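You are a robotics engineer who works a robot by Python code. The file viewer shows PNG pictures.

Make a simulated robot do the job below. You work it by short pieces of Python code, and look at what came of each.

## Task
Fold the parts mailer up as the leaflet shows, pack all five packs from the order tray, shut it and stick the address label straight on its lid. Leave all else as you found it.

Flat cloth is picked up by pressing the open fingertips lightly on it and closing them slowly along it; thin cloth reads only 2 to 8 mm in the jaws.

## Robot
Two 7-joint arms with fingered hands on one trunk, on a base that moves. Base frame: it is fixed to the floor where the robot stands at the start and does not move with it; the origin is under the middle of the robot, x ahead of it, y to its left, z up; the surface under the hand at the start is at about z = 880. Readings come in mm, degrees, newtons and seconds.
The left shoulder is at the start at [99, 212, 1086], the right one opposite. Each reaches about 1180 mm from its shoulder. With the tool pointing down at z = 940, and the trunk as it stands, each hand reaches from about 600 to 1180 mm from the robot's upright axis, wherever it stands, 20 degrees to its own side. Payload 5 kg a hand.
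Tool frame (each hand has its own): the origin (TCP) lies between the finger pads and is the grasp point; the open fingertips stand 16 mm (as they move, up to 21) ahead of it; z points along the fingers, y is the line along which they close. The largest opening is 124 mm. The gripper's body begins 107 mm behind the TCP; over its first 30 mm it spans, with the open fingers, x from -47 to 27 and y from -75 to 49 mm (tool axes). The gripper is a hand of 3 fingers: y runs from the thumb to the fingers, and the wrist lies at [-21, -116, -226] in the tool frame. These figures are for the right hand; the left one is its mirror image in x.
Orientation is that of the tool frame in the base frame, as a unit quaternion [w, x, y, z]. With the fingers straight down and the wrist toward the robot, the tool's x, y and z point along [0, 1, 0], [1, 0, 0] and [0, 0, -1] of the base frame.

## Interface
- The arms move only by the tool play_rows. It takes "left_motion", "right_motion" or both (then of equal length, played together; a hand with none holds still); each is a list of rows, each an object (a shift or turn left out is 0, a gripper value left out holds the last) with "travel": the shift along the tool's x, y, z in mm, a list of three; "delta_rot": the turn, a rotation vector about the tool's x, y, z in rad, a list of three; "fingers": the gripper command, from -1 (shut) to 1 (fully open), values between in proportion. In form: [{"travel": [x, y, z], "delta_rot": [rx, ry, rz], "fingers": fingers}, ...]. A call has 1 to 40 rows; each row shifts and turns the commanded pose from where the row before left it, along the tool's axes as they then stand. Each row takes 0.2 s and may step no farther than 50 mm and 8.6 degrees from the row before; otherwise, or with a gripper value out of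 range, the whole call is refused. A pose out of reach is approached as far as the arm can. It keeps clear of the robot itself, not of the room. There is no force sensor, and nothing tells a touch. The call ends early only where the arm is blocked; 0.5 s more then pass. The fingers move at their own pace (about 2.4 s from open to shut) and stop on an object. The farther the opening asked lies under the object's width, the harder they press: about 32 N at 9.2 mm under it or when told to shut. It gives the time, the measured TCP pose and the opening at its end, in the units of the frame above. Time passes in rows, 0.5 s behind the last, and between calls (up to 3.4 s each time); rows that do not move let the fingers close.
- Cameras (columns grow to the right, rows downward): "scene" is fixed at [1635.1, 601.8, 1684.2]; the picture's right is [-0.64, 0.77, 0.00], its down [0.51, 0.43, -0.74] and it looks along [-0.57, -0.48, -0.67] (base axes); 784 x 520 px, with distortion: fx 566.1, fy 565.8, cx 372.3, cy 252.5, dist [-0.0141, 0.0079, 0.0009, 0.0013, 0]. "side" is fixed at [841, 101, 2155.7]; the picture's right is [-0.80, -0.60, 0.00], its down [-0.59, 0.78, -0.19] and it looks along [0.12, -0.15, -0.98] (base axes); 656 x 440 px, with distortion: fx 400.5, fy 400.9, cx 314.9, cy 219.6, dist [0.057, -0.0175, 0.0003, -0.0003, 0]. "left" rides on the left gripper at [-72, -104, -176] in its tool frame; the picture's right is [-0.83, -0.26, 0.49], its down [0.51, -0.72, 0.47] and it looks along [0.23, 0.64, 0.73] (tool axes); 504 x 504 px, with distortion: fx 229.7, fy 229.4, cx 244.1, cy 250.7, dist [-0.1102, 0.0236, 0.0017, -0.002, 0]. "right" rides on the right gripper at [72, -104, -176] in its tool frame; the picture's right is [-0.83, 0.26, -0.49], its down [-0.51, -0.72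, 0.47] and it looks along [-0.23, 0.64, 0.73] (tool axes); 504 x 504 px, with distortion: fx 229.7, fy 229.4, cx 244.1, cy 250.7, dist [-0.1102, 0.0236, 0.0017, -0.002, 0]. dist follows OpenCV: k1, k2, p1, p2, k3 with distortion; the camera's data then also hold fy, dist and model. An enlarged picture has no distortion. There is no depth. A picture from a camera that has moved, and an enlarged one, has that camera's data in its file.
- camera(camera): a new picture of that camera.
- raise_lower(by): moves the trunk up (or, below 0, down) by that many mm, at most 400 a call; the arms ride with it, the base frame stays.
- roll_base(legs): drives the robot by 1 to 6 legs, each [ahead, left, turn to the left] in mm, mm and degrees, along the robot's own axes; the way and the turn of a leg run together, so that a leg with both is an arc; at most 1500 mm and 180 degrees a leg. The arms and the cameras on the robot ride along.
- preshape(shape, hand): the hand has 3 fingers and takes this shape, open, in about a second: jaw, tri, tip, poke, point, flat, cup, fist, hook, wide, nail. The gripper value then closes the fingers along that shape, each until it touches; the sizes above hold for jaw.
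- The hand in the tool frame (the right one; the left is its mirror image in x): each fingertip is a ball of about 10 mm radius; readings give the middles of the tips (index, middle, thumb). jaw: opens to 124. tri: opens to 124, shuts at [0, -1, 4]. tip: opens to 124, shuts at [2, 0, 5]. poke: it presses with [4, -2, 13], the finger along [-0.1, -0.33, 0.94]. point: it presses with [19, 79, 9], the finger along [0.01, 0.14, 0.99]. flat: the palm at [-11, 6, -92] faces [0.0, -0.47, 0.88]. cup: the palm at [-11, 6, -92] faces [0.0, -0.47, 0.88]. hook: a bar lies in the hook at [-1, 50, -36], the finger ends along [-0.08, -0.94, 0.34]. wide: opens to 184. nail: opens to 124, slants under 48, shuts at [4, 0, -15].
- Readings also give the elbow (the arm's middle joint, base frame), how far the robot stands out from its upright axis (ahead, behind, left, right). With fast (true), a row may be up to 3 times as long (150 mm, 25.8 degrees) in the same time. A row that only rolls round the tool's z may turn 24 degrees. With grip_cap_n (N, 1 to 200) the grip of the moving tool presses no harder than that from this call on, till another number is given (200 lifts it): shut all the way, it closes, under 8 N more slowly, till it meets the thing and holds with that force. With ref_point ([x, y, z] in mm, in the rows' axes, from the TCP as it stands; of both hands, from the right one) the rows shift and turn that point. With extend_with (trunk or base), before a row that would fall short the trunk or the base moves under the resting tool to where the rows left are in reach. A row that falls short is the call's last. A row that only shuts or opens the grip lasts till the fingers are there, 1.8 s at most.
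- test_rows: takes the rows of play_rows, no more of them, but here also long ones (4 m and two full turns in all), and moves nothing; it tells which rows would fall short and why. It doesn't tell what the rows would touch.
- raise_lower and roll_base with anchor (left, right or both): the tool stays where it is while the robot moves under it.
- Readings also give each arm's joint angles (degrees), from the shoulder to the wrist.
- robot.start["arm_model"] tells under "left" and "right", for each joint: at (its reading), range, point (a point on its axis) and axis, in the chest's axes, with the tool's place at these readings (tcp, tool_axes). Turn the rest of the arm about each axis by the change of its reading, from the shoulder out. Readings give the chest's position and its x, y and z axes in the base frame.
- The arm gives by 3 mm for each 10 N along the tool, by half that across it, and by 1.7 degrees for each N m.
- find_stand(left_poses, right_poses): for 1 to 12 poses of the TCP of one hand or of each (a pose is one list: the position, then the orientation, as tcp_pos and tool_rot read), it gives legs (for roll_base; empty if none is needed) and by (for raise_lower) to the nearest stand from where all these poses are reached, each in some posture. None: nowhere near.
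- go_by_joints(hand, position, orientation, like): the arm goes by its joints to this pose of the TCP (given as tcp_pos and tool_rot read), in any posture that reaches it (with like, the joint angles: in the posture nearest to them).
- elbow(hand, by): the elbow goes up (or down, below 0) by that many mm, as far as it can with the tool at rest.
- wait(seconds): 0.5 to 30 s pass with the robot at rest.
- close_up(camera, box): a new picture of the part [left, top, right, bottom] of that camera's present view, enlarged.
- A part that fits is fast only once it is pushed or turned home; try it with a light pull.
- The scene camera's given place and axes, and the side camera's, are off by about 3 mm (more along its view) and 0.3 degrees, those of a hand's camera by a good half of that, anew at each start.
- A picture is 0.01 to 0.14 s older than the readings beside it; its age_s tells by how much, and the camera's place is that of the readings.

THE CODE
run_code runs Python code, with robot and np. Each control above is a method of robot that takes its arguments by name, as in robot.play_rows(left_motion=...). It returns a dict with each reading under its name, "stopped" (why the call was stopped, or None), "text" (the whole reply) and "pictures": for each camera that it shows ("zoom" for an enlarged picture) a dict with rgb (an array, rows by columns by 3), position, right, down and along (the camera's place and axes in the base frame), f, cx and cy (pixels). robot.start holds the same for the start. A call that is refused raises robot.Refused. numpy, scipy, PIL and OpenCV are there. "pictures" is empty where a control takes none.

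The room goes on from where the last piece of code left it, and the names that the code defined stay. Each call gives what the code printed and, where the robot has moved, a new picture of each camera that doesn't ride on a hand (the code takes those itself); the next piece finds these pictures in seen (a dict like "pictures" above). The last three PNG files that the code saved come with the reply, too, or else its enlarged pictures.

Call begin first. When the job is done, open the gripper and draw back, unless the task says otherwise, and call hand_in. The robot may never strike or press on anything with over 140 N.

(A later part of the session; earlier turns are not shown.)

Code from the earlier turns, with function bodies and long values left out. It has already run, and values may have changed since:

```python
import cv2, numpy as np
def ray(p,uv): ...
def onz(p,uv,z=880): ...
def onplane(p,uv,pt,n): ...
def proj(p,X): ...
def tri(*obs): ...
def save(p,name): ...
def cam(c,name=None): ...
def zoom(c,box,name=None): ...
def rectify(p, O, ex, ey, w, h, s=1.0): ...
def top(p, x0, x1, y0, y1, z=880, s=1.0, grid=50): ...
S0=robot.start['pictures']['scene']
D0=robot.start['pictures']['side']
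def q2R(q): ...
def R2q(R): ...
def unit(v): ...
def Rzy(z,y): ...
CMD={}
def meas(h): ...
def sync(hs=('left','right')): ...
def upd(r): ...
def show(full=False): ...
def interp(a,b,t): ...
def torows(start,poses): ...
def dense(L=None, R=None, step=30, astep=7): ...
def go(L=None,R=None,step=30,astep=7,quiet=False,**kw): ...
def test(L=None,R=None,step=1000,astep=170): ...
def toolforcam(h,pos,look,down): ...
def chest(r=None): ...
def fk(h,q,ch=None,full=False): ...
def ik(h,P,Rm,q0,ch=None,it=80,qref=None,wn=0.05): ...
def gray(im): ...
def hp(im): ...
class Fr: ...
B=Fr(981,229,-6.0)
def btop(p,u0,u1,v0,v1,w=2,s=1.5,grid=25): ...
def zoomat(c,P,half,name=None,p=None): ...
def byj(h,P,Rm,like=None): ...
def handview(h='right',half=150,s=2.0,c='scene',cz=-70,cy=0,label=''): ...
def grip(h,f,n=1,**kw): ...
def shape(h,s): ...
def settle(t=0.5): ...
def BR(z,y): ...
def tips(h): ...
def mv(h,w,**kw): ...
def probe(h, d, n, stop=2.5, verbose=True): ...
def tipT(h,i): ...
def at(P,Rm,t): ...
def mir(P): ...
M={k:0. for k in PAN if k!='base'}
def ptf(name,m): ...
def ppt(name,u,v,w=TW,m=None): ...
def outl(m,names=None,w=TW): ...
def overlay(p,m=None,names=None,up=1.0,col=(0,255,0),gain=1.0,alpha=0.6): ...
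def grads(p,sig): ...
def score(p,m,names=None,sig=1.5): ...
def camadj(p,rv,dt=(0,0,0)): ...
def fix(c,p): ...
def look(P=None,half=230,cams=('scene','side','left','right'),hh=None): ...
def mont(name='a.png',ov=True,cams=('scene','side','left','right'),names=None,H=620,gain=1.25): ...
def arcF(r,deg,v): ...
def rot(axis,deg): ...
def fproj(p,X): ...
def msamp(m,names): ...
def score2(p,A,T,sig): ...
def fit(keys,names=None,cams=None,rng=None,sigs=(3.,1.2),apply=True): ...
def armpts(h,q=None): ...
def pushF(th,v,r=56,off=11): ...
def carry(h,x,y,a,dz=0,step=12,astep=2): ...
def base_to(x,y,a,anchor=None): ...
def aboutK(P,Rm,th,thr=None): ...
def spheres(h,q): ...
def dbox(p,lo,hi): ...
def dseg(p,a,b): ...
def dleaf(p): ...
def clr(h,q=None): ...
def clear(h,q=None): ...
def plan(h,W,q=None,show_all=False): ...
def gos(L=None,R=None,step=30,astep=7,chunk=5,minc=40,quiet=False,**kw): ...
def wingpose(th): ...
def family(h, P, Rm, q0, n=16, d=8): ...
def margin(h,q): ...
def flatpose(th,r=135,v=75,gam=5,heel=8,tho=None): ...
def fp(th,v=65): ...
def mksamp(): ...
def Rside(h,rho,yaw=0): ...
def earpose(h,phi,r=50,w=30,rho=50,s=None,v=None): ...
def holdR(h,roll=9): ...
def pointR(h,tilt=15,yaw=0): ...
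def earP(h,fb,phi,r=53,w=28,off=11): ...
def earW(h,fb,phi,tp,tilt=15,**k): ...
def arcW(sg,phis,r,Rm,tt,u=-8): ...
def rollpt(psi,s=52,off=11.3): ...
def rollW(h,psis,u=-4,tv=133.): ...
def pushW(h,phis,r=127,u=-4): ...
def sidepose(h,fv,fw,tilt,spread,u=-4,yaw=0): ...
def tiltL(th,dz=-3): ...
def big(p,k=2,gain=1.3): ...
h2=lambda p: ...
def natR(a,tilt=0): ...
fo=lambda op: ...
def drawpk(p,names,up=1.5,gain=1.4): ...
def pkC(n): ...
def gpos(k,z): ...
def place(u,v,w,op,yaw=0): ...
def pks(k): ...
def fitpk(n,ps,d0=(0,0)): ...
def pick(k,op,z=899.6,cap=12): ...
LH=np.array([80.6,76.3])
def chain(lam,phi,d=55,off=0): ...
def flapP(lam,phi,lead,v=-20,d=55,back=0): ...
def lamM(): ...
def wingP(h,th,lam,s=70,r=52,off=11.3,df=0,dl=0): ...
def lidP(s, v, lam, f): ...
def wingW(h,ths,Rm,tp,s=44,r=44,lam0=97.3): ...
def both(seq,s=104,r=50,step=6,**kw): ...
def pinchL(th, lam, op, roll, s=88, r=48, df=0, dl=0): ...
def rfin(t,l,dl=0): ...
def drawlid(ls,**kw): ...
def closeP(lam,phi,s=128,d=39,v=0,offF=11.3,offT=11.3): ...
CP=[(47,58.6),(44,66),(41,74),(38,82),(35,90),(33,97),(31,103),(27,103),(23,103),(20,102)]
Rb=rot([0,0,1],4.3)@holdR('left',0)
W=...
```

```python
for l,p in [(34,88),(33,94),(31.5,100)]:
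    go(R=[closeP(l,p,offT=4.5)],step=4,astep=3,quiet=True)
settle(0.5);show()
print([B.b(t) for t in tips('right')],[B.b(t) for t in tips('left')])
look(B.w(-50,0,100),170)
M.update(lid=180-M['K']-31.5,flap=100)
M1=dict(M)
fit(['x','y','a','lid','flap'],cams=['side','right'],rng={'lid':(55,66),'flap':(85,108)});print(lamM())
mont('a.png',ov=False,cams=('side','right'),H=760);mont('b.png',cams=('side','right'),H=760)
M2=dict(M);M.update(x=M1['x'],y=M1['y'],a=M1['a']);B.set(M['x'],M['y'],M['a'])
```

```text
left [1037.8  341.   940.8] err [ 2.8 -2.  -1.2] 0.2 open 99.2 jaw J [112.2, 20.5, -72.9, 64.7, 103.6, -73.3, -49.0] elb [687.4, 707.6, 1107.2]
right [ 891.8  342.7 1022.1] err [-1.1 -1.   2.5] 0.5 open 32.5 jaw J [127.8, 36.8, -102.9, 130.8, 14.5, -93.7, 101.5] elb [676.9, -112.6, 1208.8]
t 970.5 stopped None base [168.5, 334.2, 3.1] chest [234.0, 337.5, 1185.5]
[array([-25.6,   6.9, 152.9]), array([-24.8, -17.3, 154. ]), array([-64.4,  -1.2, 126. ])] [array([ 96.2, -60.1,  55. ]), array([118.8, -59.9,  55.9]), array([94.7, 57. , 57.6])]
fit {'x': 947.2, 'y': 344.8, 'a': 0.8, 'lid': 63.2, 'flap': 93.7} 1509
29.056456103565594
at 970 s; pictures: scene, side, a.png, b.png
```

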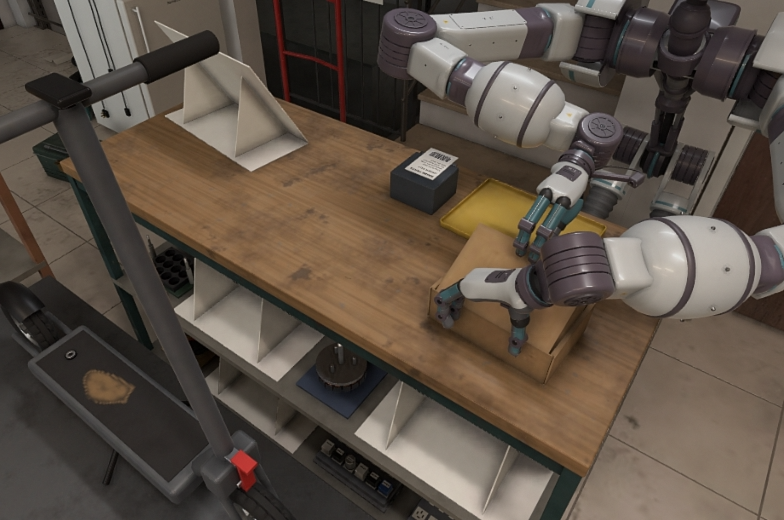

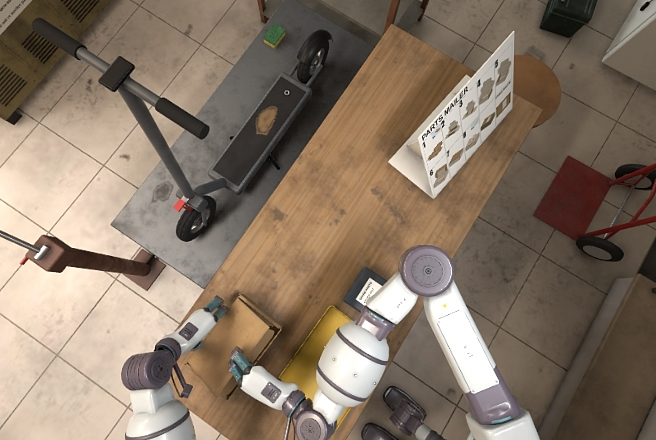

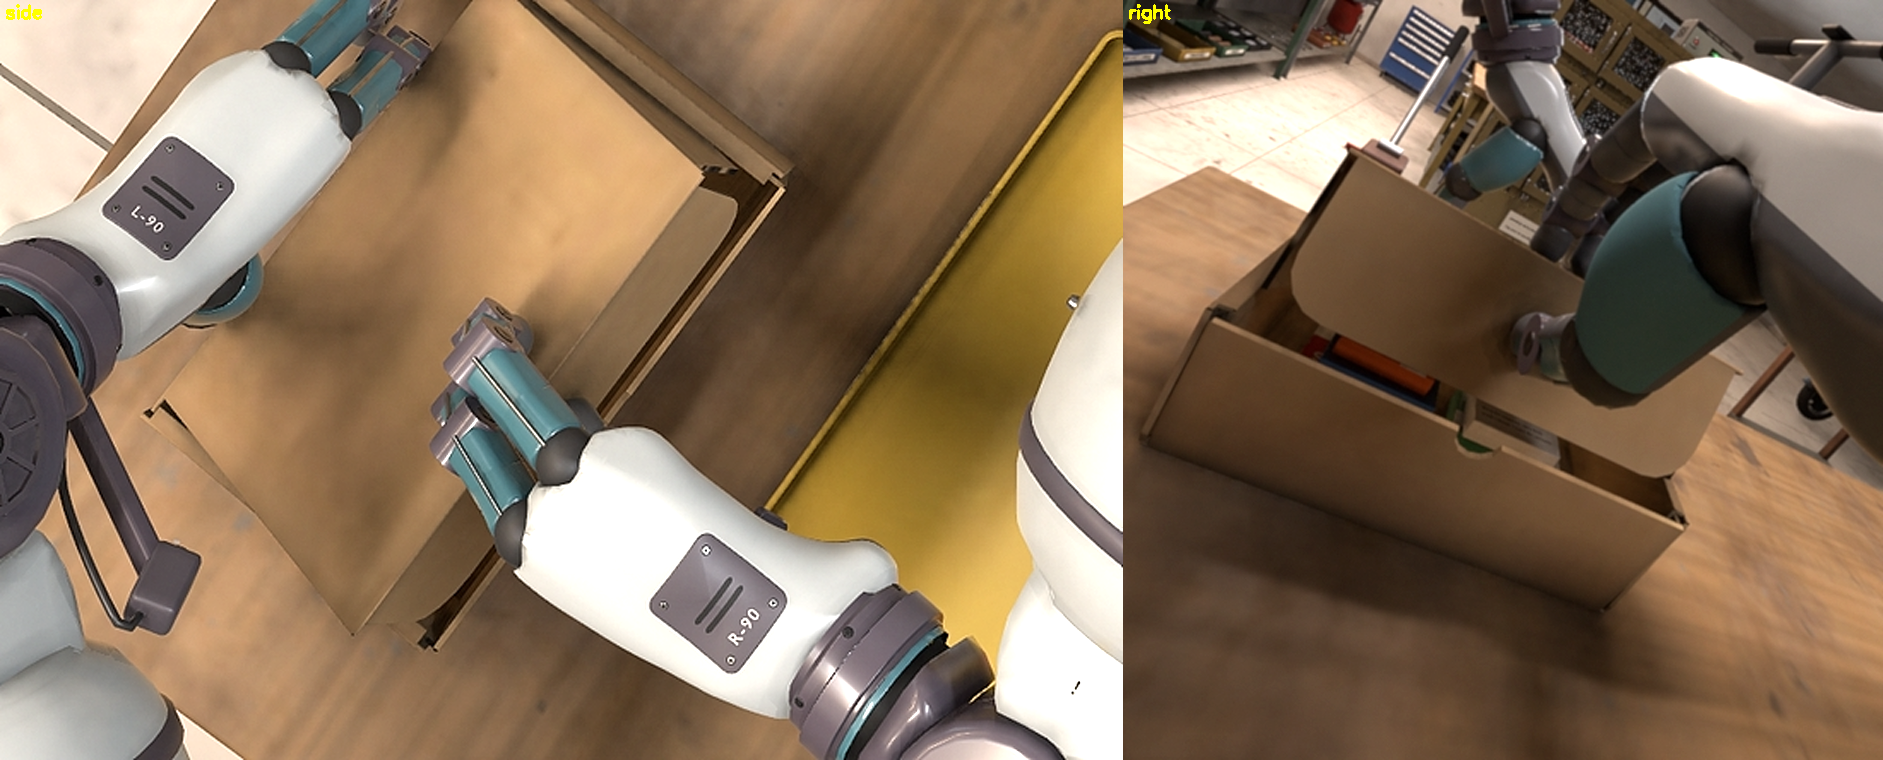

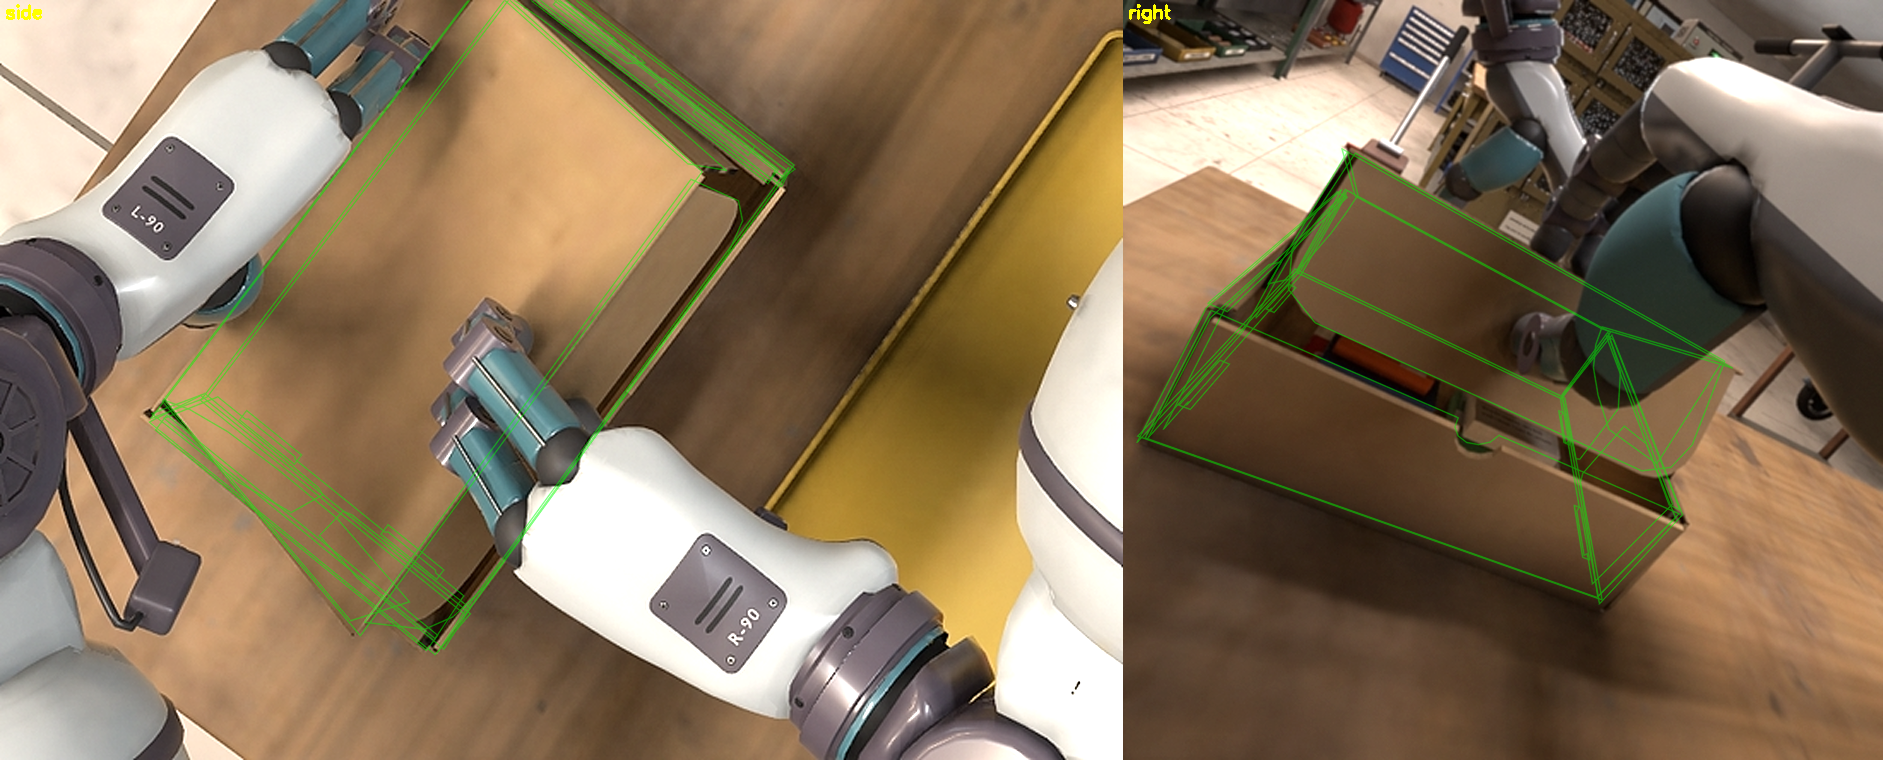

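```python
for l,p in [(29,101),(26,101),(23,100)]:
    go(R=[closeP(l,p,offT=4.5)],step=4,astep=3,quiet=True)
settle(0.5);show()
print([B.b(t) for t in tips('right')],[B.b(t) for t in tips('left')])
look(B.w(-50,0,90),170)
mont('a.png',ov=False,cams=('side','right'),H=760)
```

```text
left [1037.9  341.   940.8] err [ 2.9 -2.  -1.2] 0.2 open 99.5 jaw J [112.0, 20.4, -73.0, 64.6, 103.6, -73.2, -49.1] elb [688.7, 706.8, 1110.9]
right [ 884.1  345.2 1000.7] err [-0.9  1.4  0.6] 0.5 open 32.2 jaw J [124.5, 35.5, -108.2, 132.1, 0.1, -98.3, 104.8] elb [683.9, -103.9, 1187.1]
t 973.8 stopped None base [168.5, 334.2, 3.1] chest [233.3, 337.5, 1186.2]
[array([-35.2,   9.4, 134.6]), array([-34.6, -14.8, 136. ]), array([-69.9,   2. , 101.1])] [array([ 96.3, -60.1,  55. ]), array([118.9, -59.9,  55.9]), array([94.8, 57. , 57.6])]
at 974 s; pictures: scene, side, a.png
```

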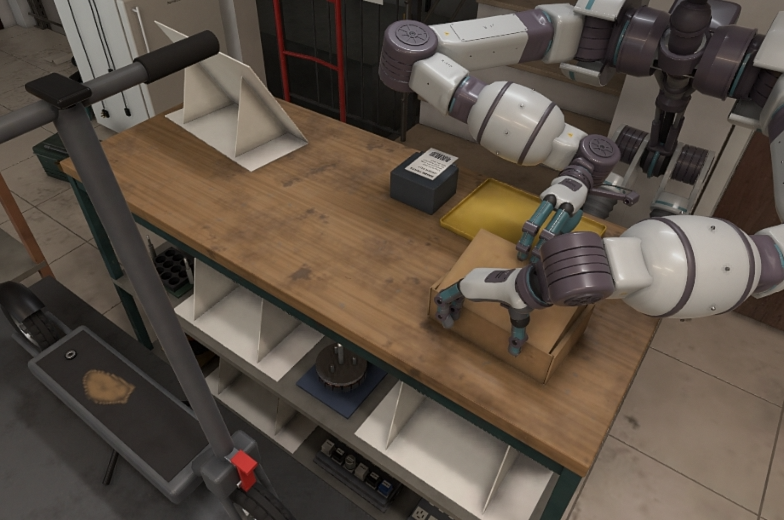

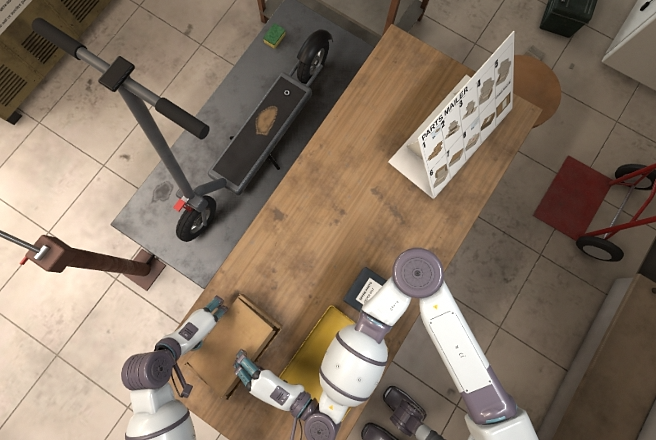

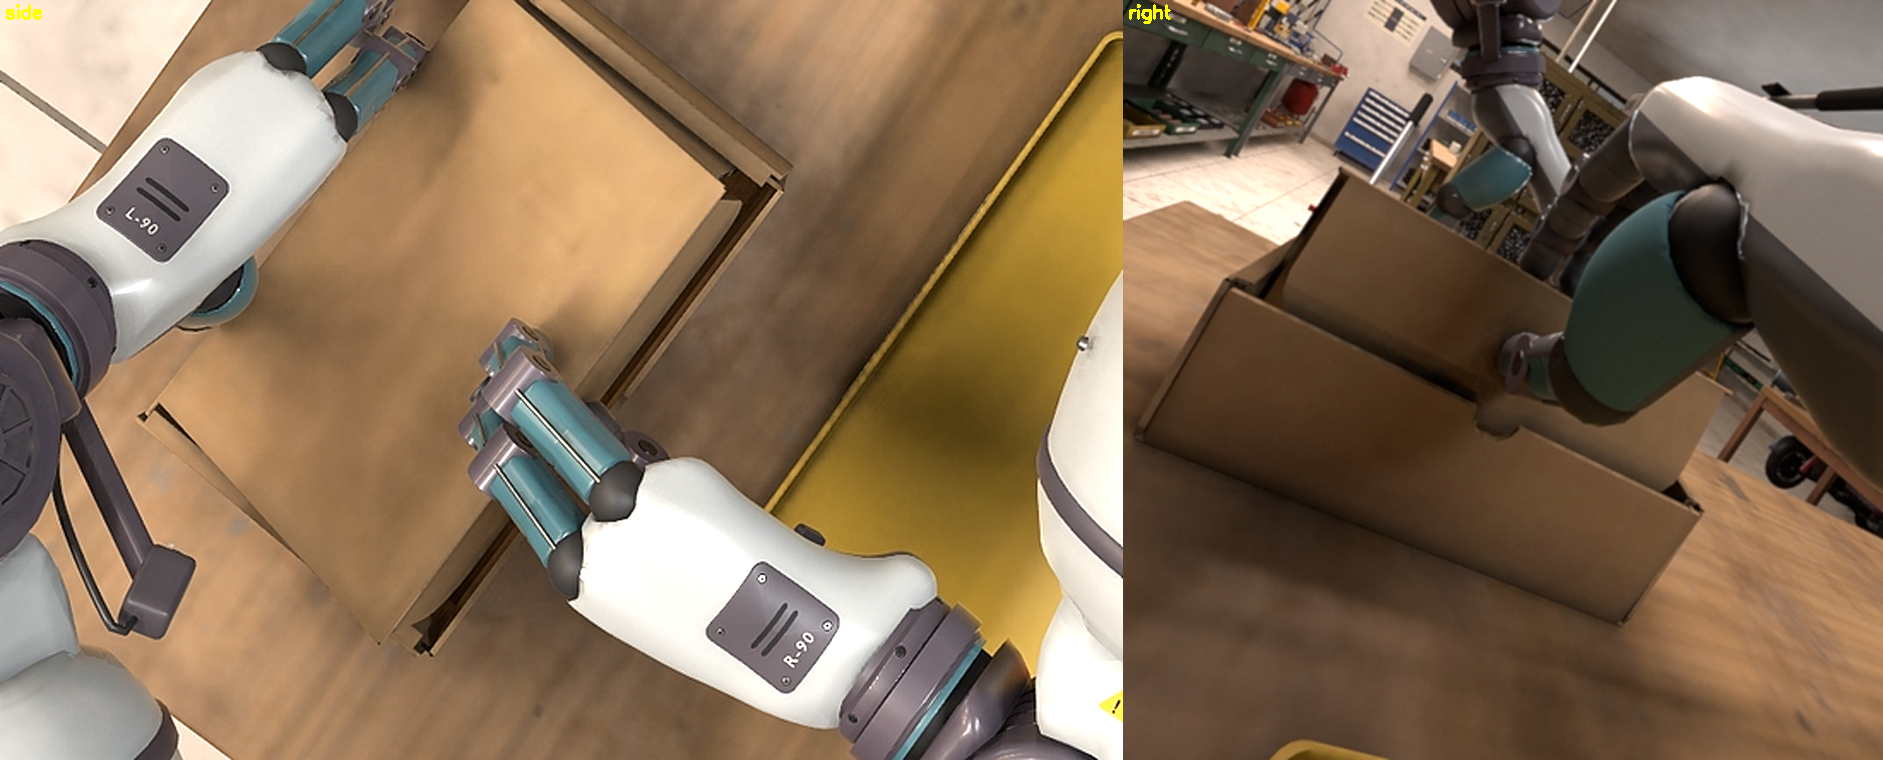

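```python
def pressP(lam,tilt,op,s=128,v=0,off=11.3):
    l=np.radians(lam); Fp=LH+s*np.array([-np.cos(l),np.sin(l)])+off*np.array([np.sin(l),np.cos(l)])
    Rm=natR(M['a'],tilt)
    return at(B.w(Fp[0],v,Fp[1]),Rm,[0,op/2+10,4.2])+(fo(op),)
w=closeP(19.5,97,offT=4.5); op0=(w[2]+1)*62; t0=np.degrees(np.arcsin(w[1][2,1]));print(op0,t0)
go(R=[w],step=4,astep=3,quiet=True)
print([B.b(t) for t in tips('right')])
W=[pressP(19.5-2.5*k,t0+(12-t0)*k,op0+(46-op0)*k) for k in np.linspace(0,1,9)[1:]]
go(R=W,step=10,astep=6)
print([B.b(t) for t in tips('right')])
look(B.w(-50,0,90),170)
mont('a.png',ov=False,cams=('side','right'),H=760)
```

```text
34.82788598635852 47.737524602472696
[array([-38.2,   7.2, 128.5]), array([-38.2, -17.7, 128.5]), array([-74.3,   0.1,  93. ])]
left [1035.6  340.3  940.5] err [ 0.6 -2.7 -1.5] 0.2 open 99.7 jaw J [111.6, 20.4, -73.1, 64.7, 103.5, -73.0, -49.3] elb [687.7, 706.3, 1113.5]
right [ 868.1  344.9 1003.6] err [0.3 1.  1.8] 0.2 open 45.1 jaw J [127.3, 37.5, -93.8, 125.1, 44.7, -88.7, 92.7] elb [674.9, -116.5, 1218.1]
t 977.0 stopped None base [168.4, 334.2, 3.1] chest [233.5, 337.0, 1189.8]
[array([-38.8,   8.7, 125.6]), array([-38.2, -14.9, 125.8]), array([-104.1,    0.5,  113. ])]
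at 977 s; pictures: scene, side, a.png
```

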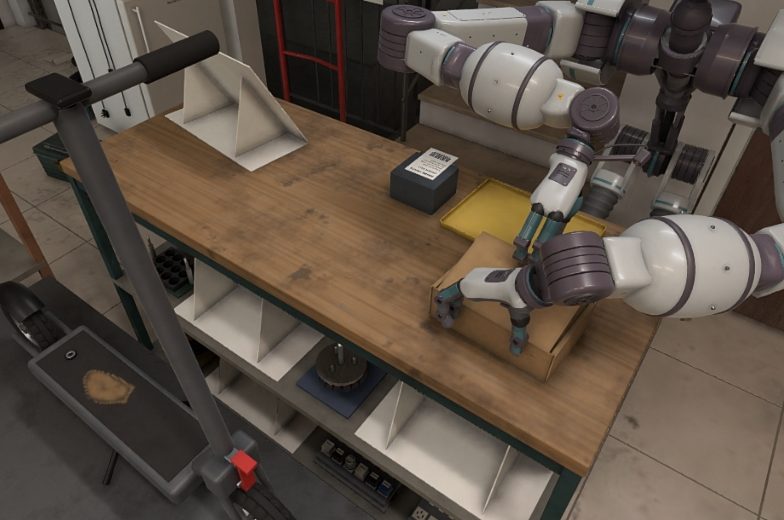

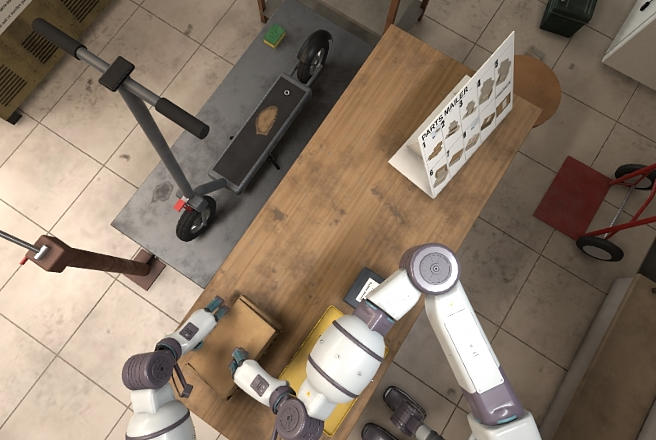

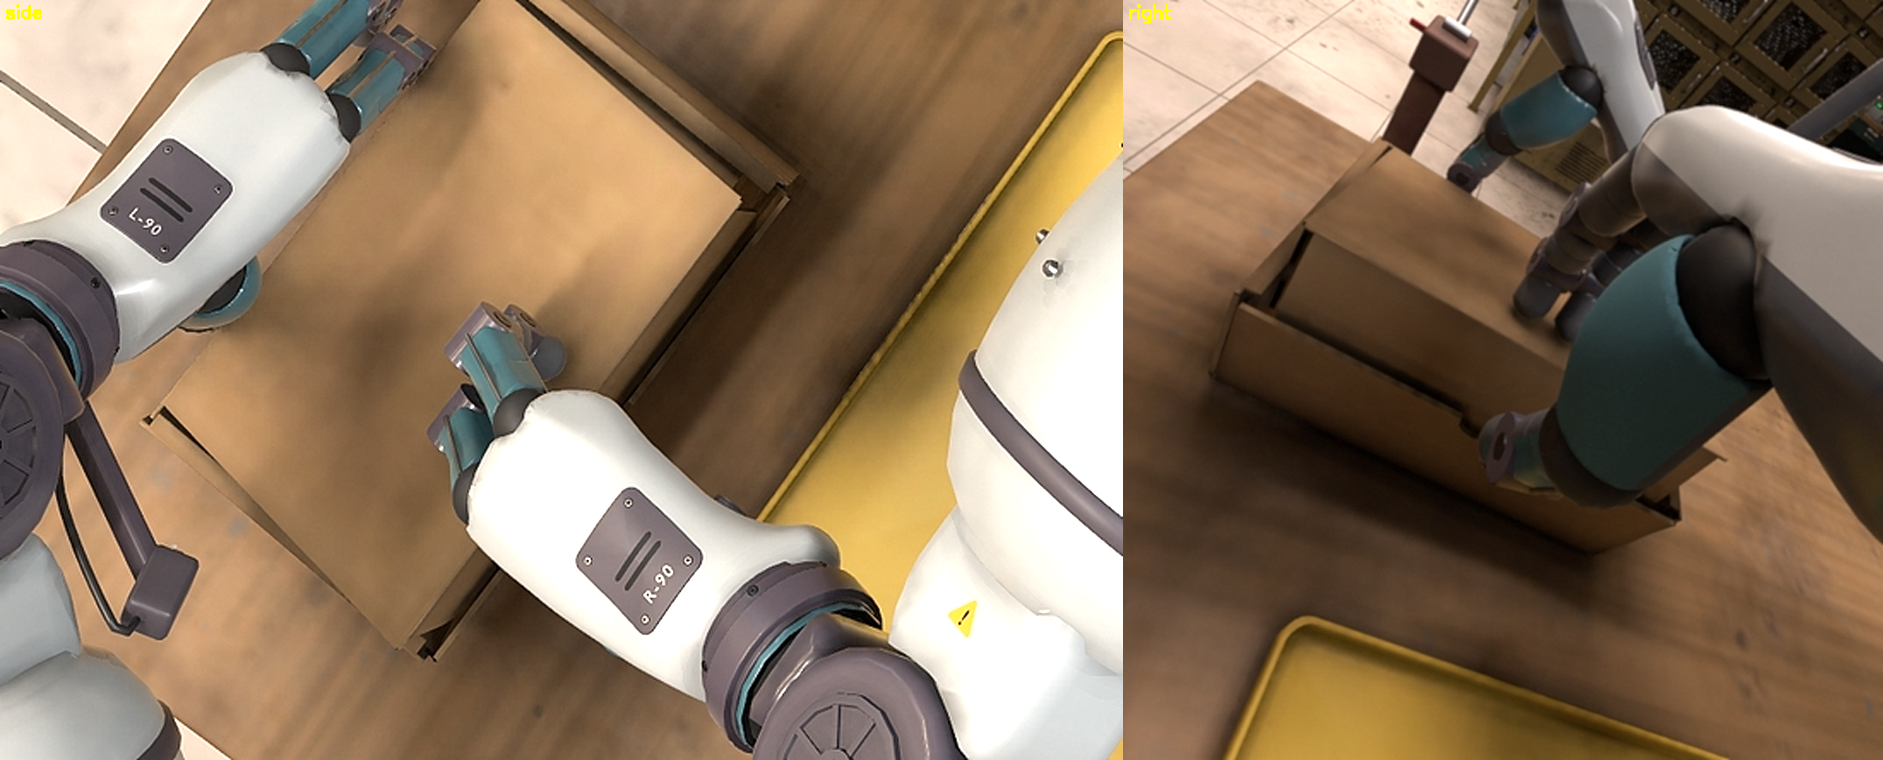

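```python
for l in (13,9,6):
    go(R=[pressP(l,8,46,s=130)],step=4,astep=3,quiet=True)
    print(l,meas('right')[0]-CMD['right'][0],[B.b(t) for t in tips('right')][:2])
look(B.w(-30,0,70),170)
mont('a.png',ov=False)
```

```text
13 [0.7 1.5 1.3] [array([-43.4,   9.2, 117.2]), array([-41.5, -13.9, 117.4])]
9 [ 0.4  1.1 -0.1] [array([-46.2,   8.8, 106.9]), array([-47.2, -13.8, 107. ])]
6 [-0.  -1.4  1.1] [array([-48.1,   6.3, 101.4]), array([-48.2, -17.8, 102.8])]
at 979 s; pictures: scene, side, a.png
```

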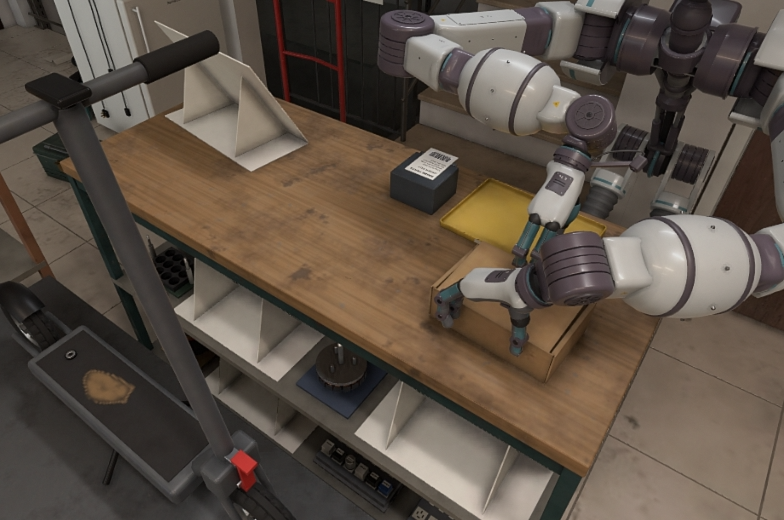

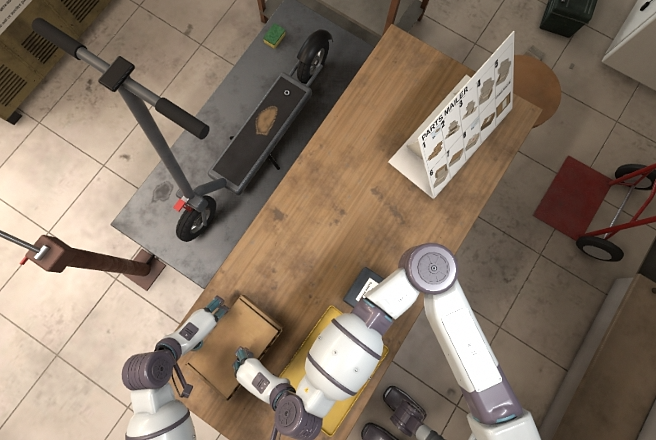

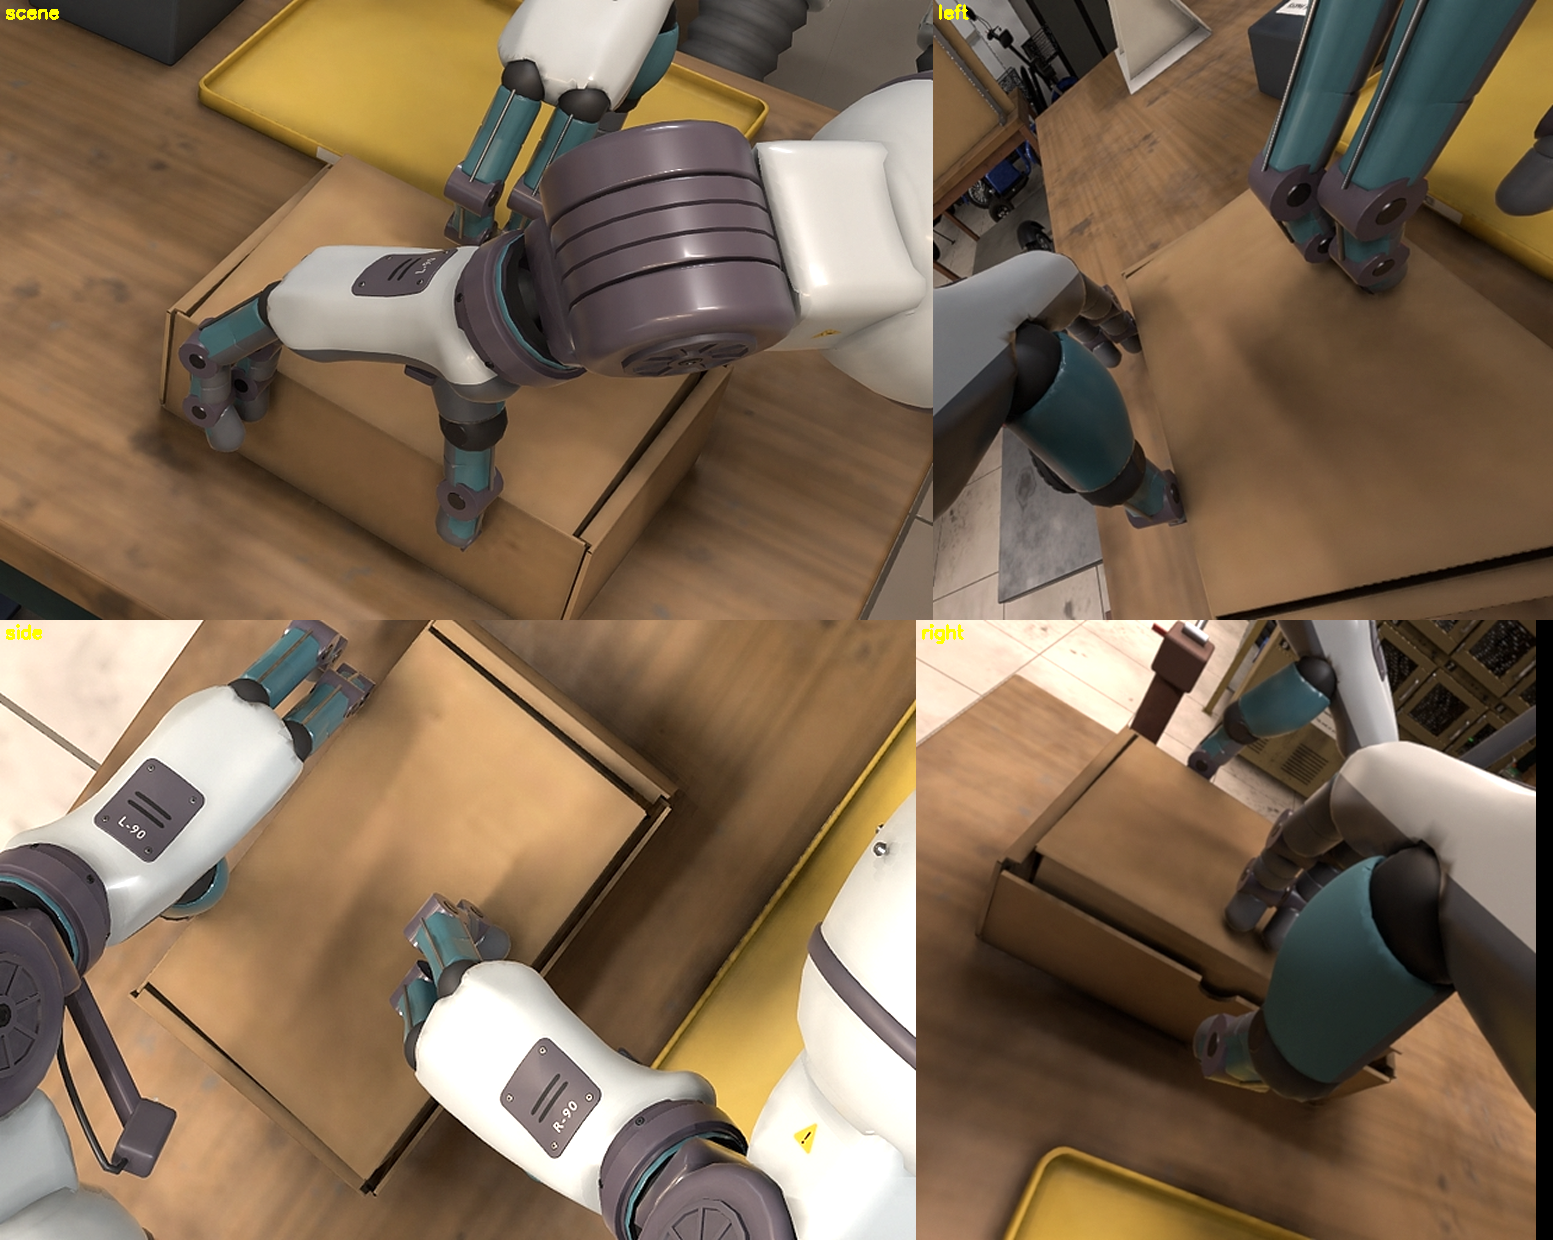

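```python
for l in (3,0.5,-1.5):
    go(R=[pressP(l,6,46,s=130)],step=3,astep=3,quiet=True)
    print(l,meas('right')[0]-CMD['right'][0],[B.b(t) for t in tips('right')][:2])
settle(1.0);print(meas('right')[0]-CMD['right'][0])
look(B.w(-30,0,70),170)
mont('a.png',ov=False)
```

```text
3 [ 0.1 -0.6  1. ] [array([-47.5,   6.8,  94.2]), array([-48.8, -16.6,  93.9])]
0.5 [-0.3  0.3 -0.5] [array([-48.6,   7.7,  87.1]), array([-49.9, -15.7,  86.7])]
-1.5 [ 0.1 -0.9  1.7] [array([-48.9,   7.9,  85.8]), array([-49.2, -15.7,  85.7])]
[ 0.1 -0.5  1.3]
at 983 s; pictures: scene, side, a.png
```

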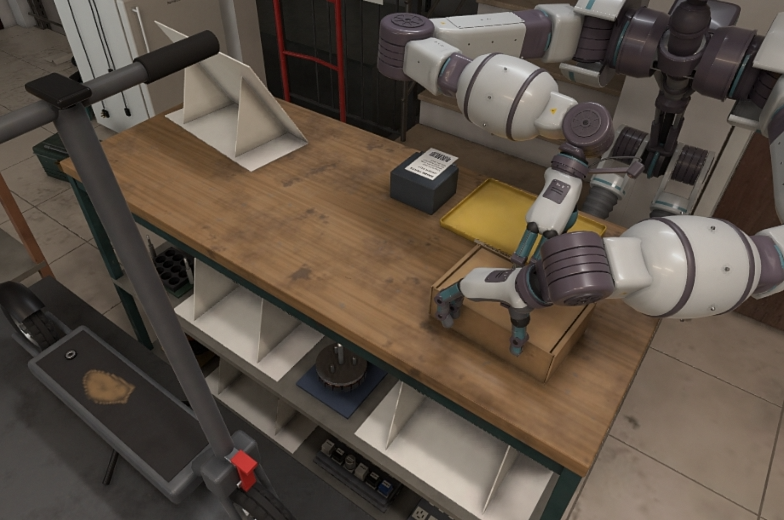

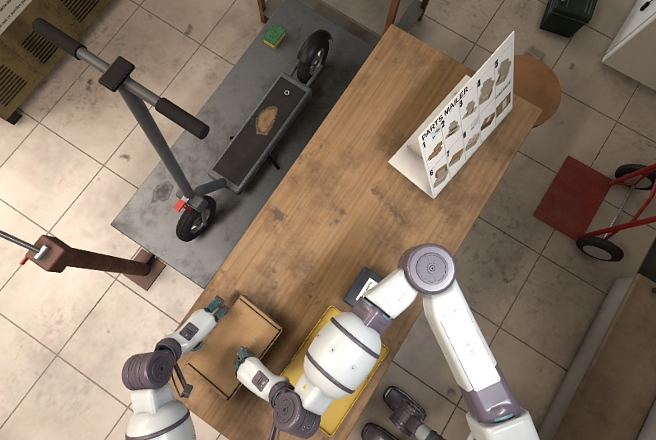

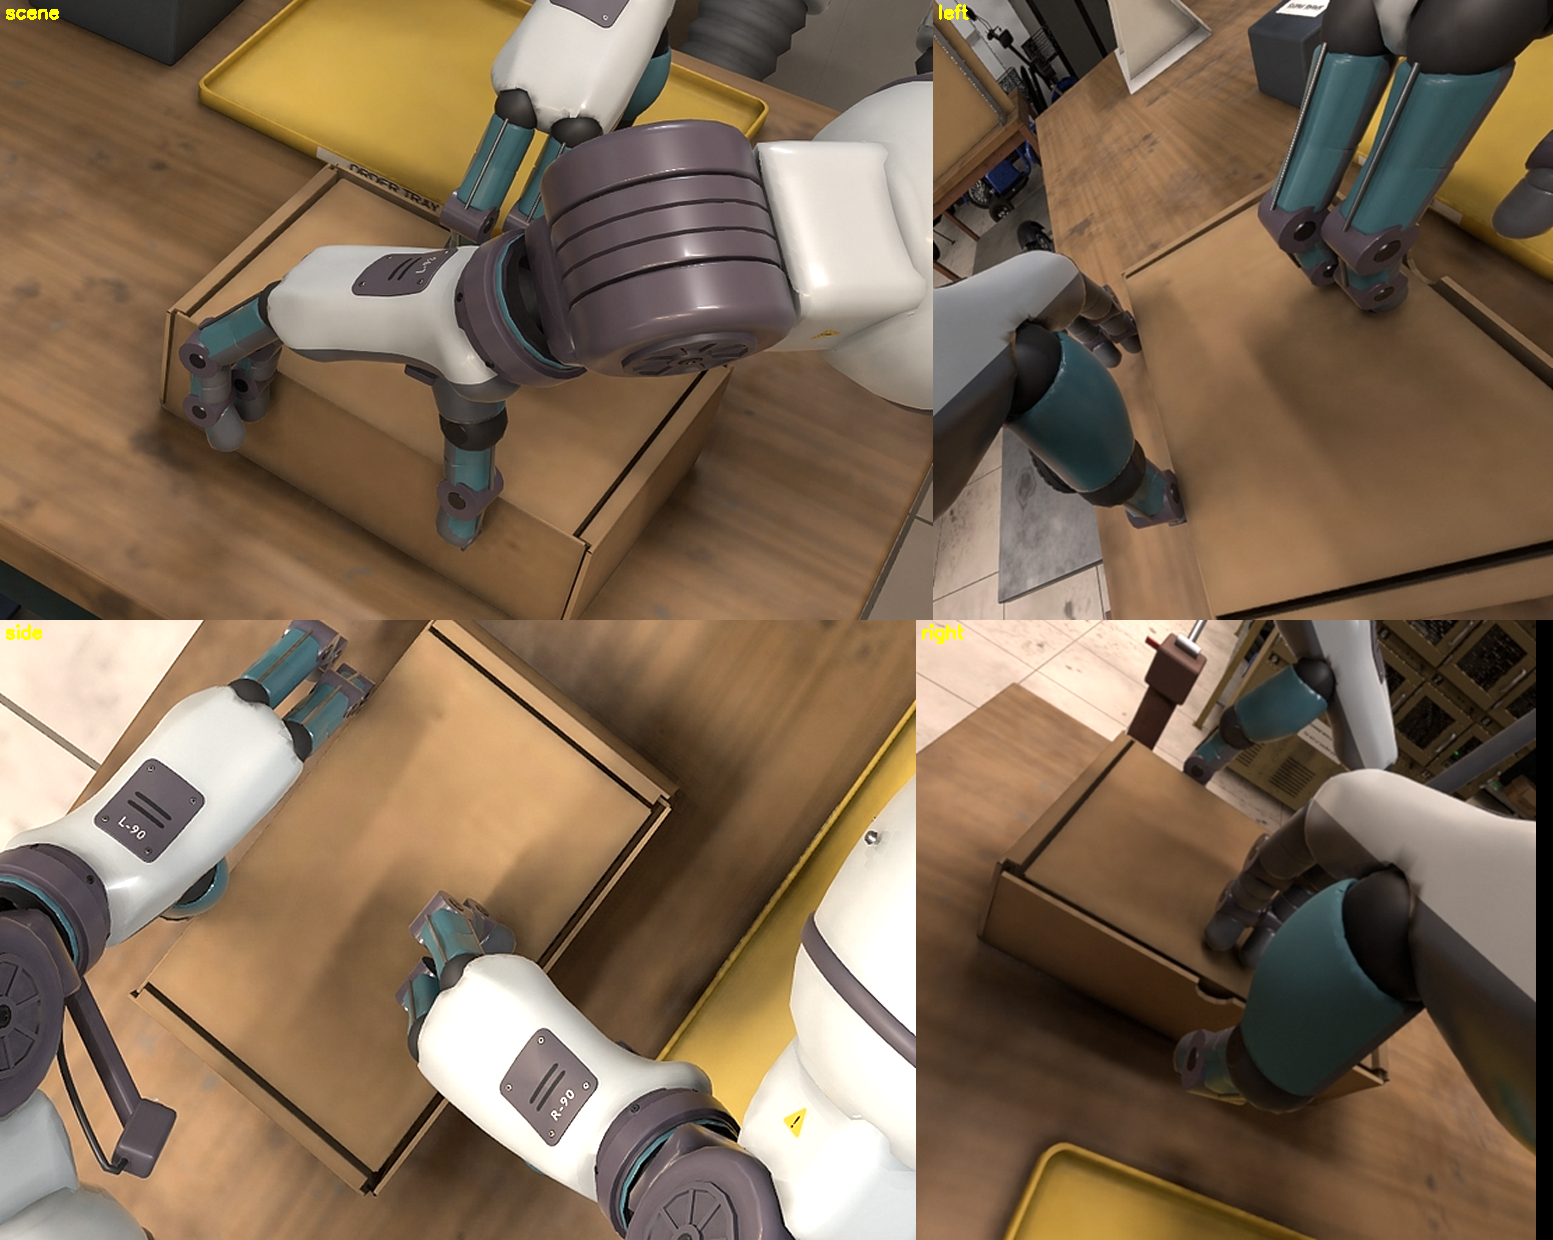

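```python
go(R=[pressP(10,6,46,s=130)],step=3,astep=3,quiet=True)
settle(2.0)
look(B.w(-30,0,70),170)
mont('a.png',ov=False)
```

```text
at 987 s; pictures: scene, side, a.png
```

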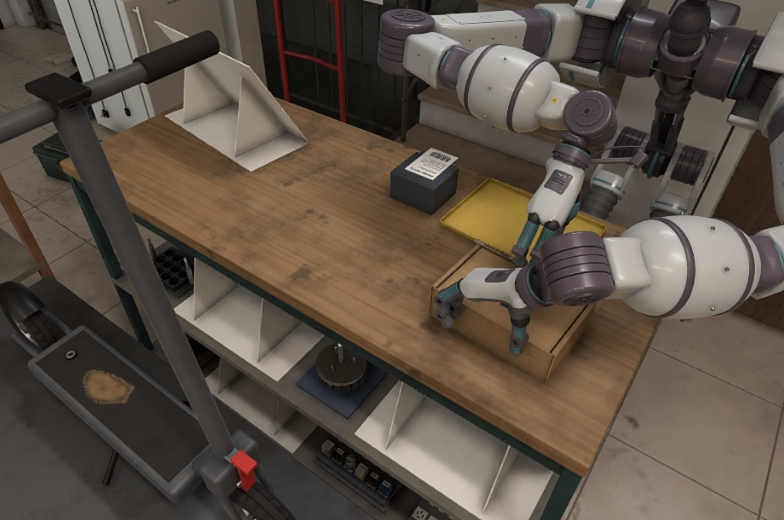

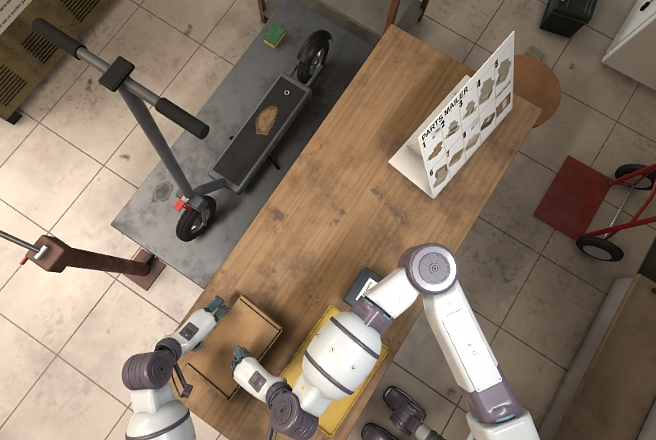

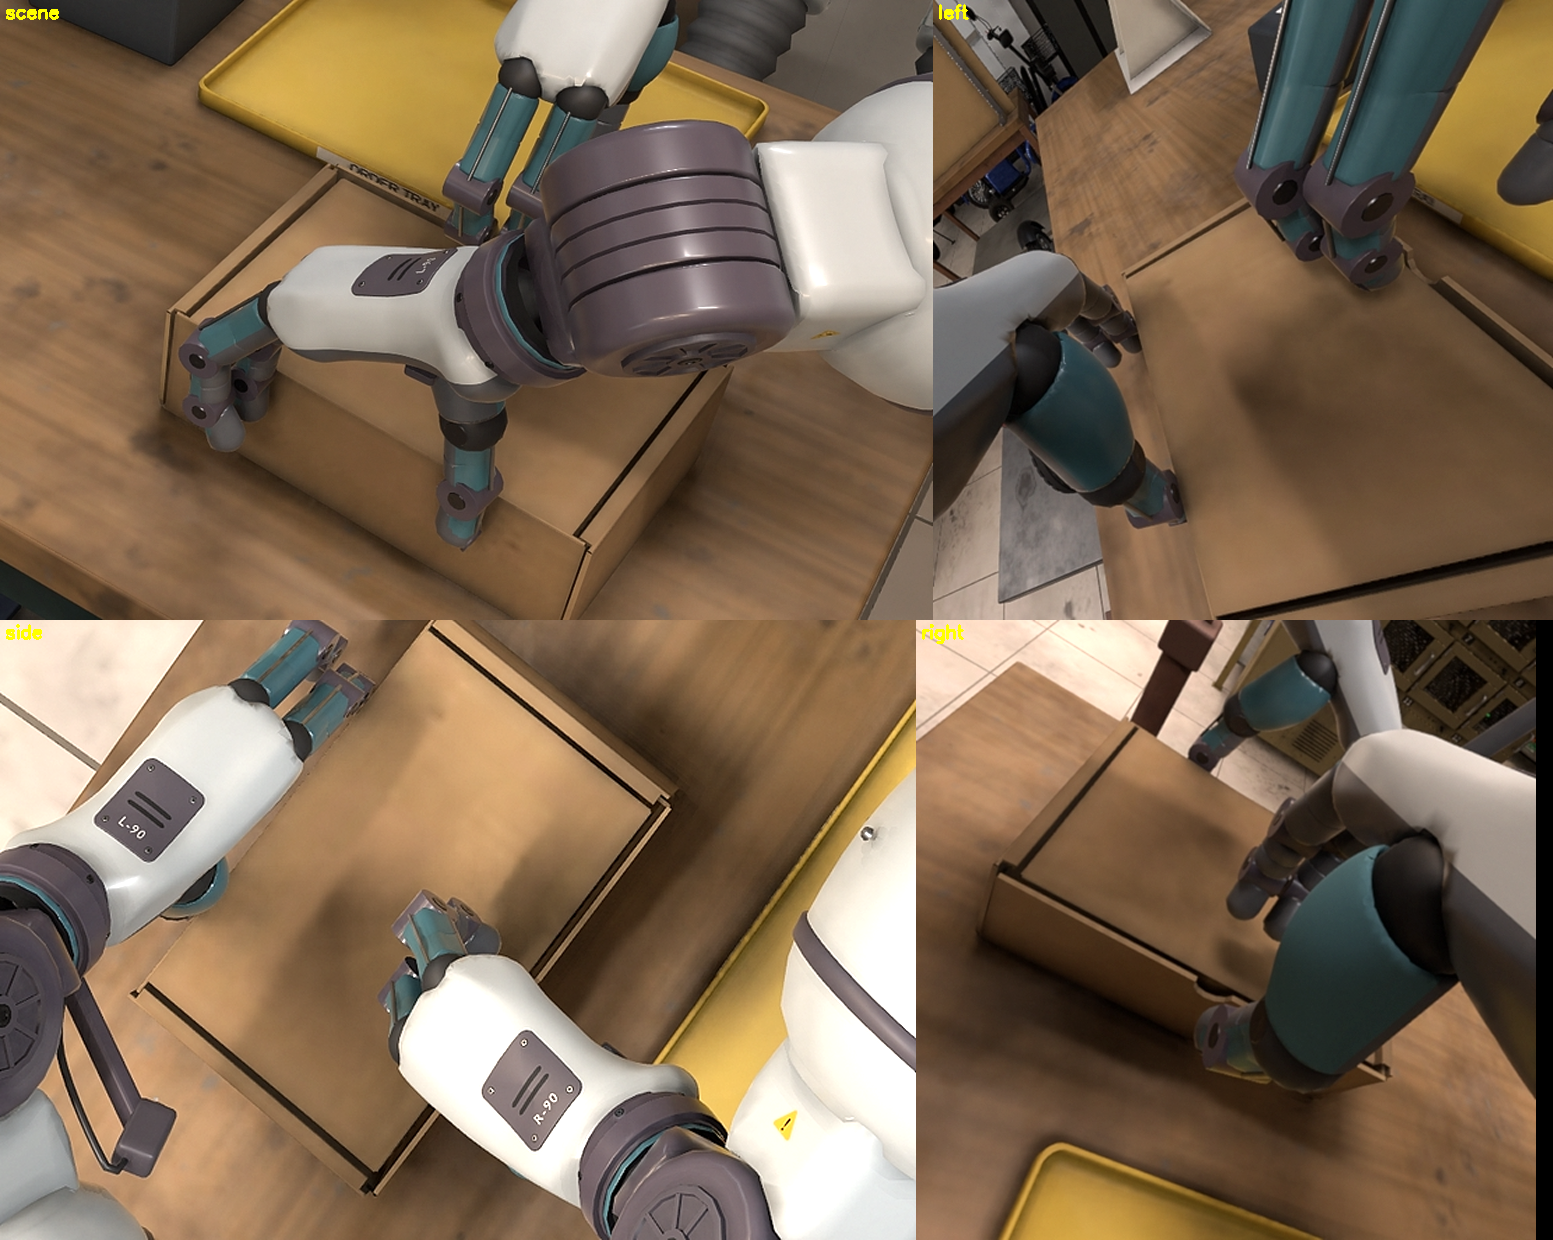

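```python
gos(L=[(B.w(118,0,64),Rb),(B.w(125,0,190),Rb),(B.w(20,260,260),Rb)],step=35,quiet=True)
gos(R=[(B.w(-75,0,220),natR(0,0))],step=35)
look(B.w(0,0,70),200)
M.update(lid=180-M['K']+1,flap=90)
fit(['x','y','a','lid','K'],cams=['scene','side','left','right']);print(lamM())
mont('a.png',ov=False)
p=zoom('side',[400,25,560,200]);save(big(p,2,1.0),'b.png')
p1=zoomat('scene',[690,-13,950],90,p=S0);p2=zoomat('side',[690,-13,950],120,p=D0)
save(np.hstack([cv2.resize(big(p1,1,1.1),(900,597)),cv2.resize(big(p2,1,1.1),(890,597))]),'c.png')
```

```text
left [ 963.3  604.4 1139.4] err [ 2.4  1.  -0.6] 0.2 open 99.7 jaw J [119.2, 42.9, -64.7, 73.8, 113.3, -92.1, -52.8] elb [597.3, 869.7, 1197.0]
right [ 865.4  346.3 1099.9] err [ 0.9  2.4 -0.1] 0.3 open 46.4 jaw J [131.6, 36.2, -85.1, 116.5, 65.9, -91.6, 81.8] elb [673.3, -107.3, 1268.1]
t 992.8 stopped None base [168.4, 334.2, 3.1] chest [231.1, 336.8, 1200.1]
right {}
fit {'x': 940.9, 'y': 343.6, 'a': -0.7, 'lid': 89.6, 'K': 91.3} 4210
-0.9358197214042576
at 993 s; pictures: scene, side, a.png, b.png, c.png
```

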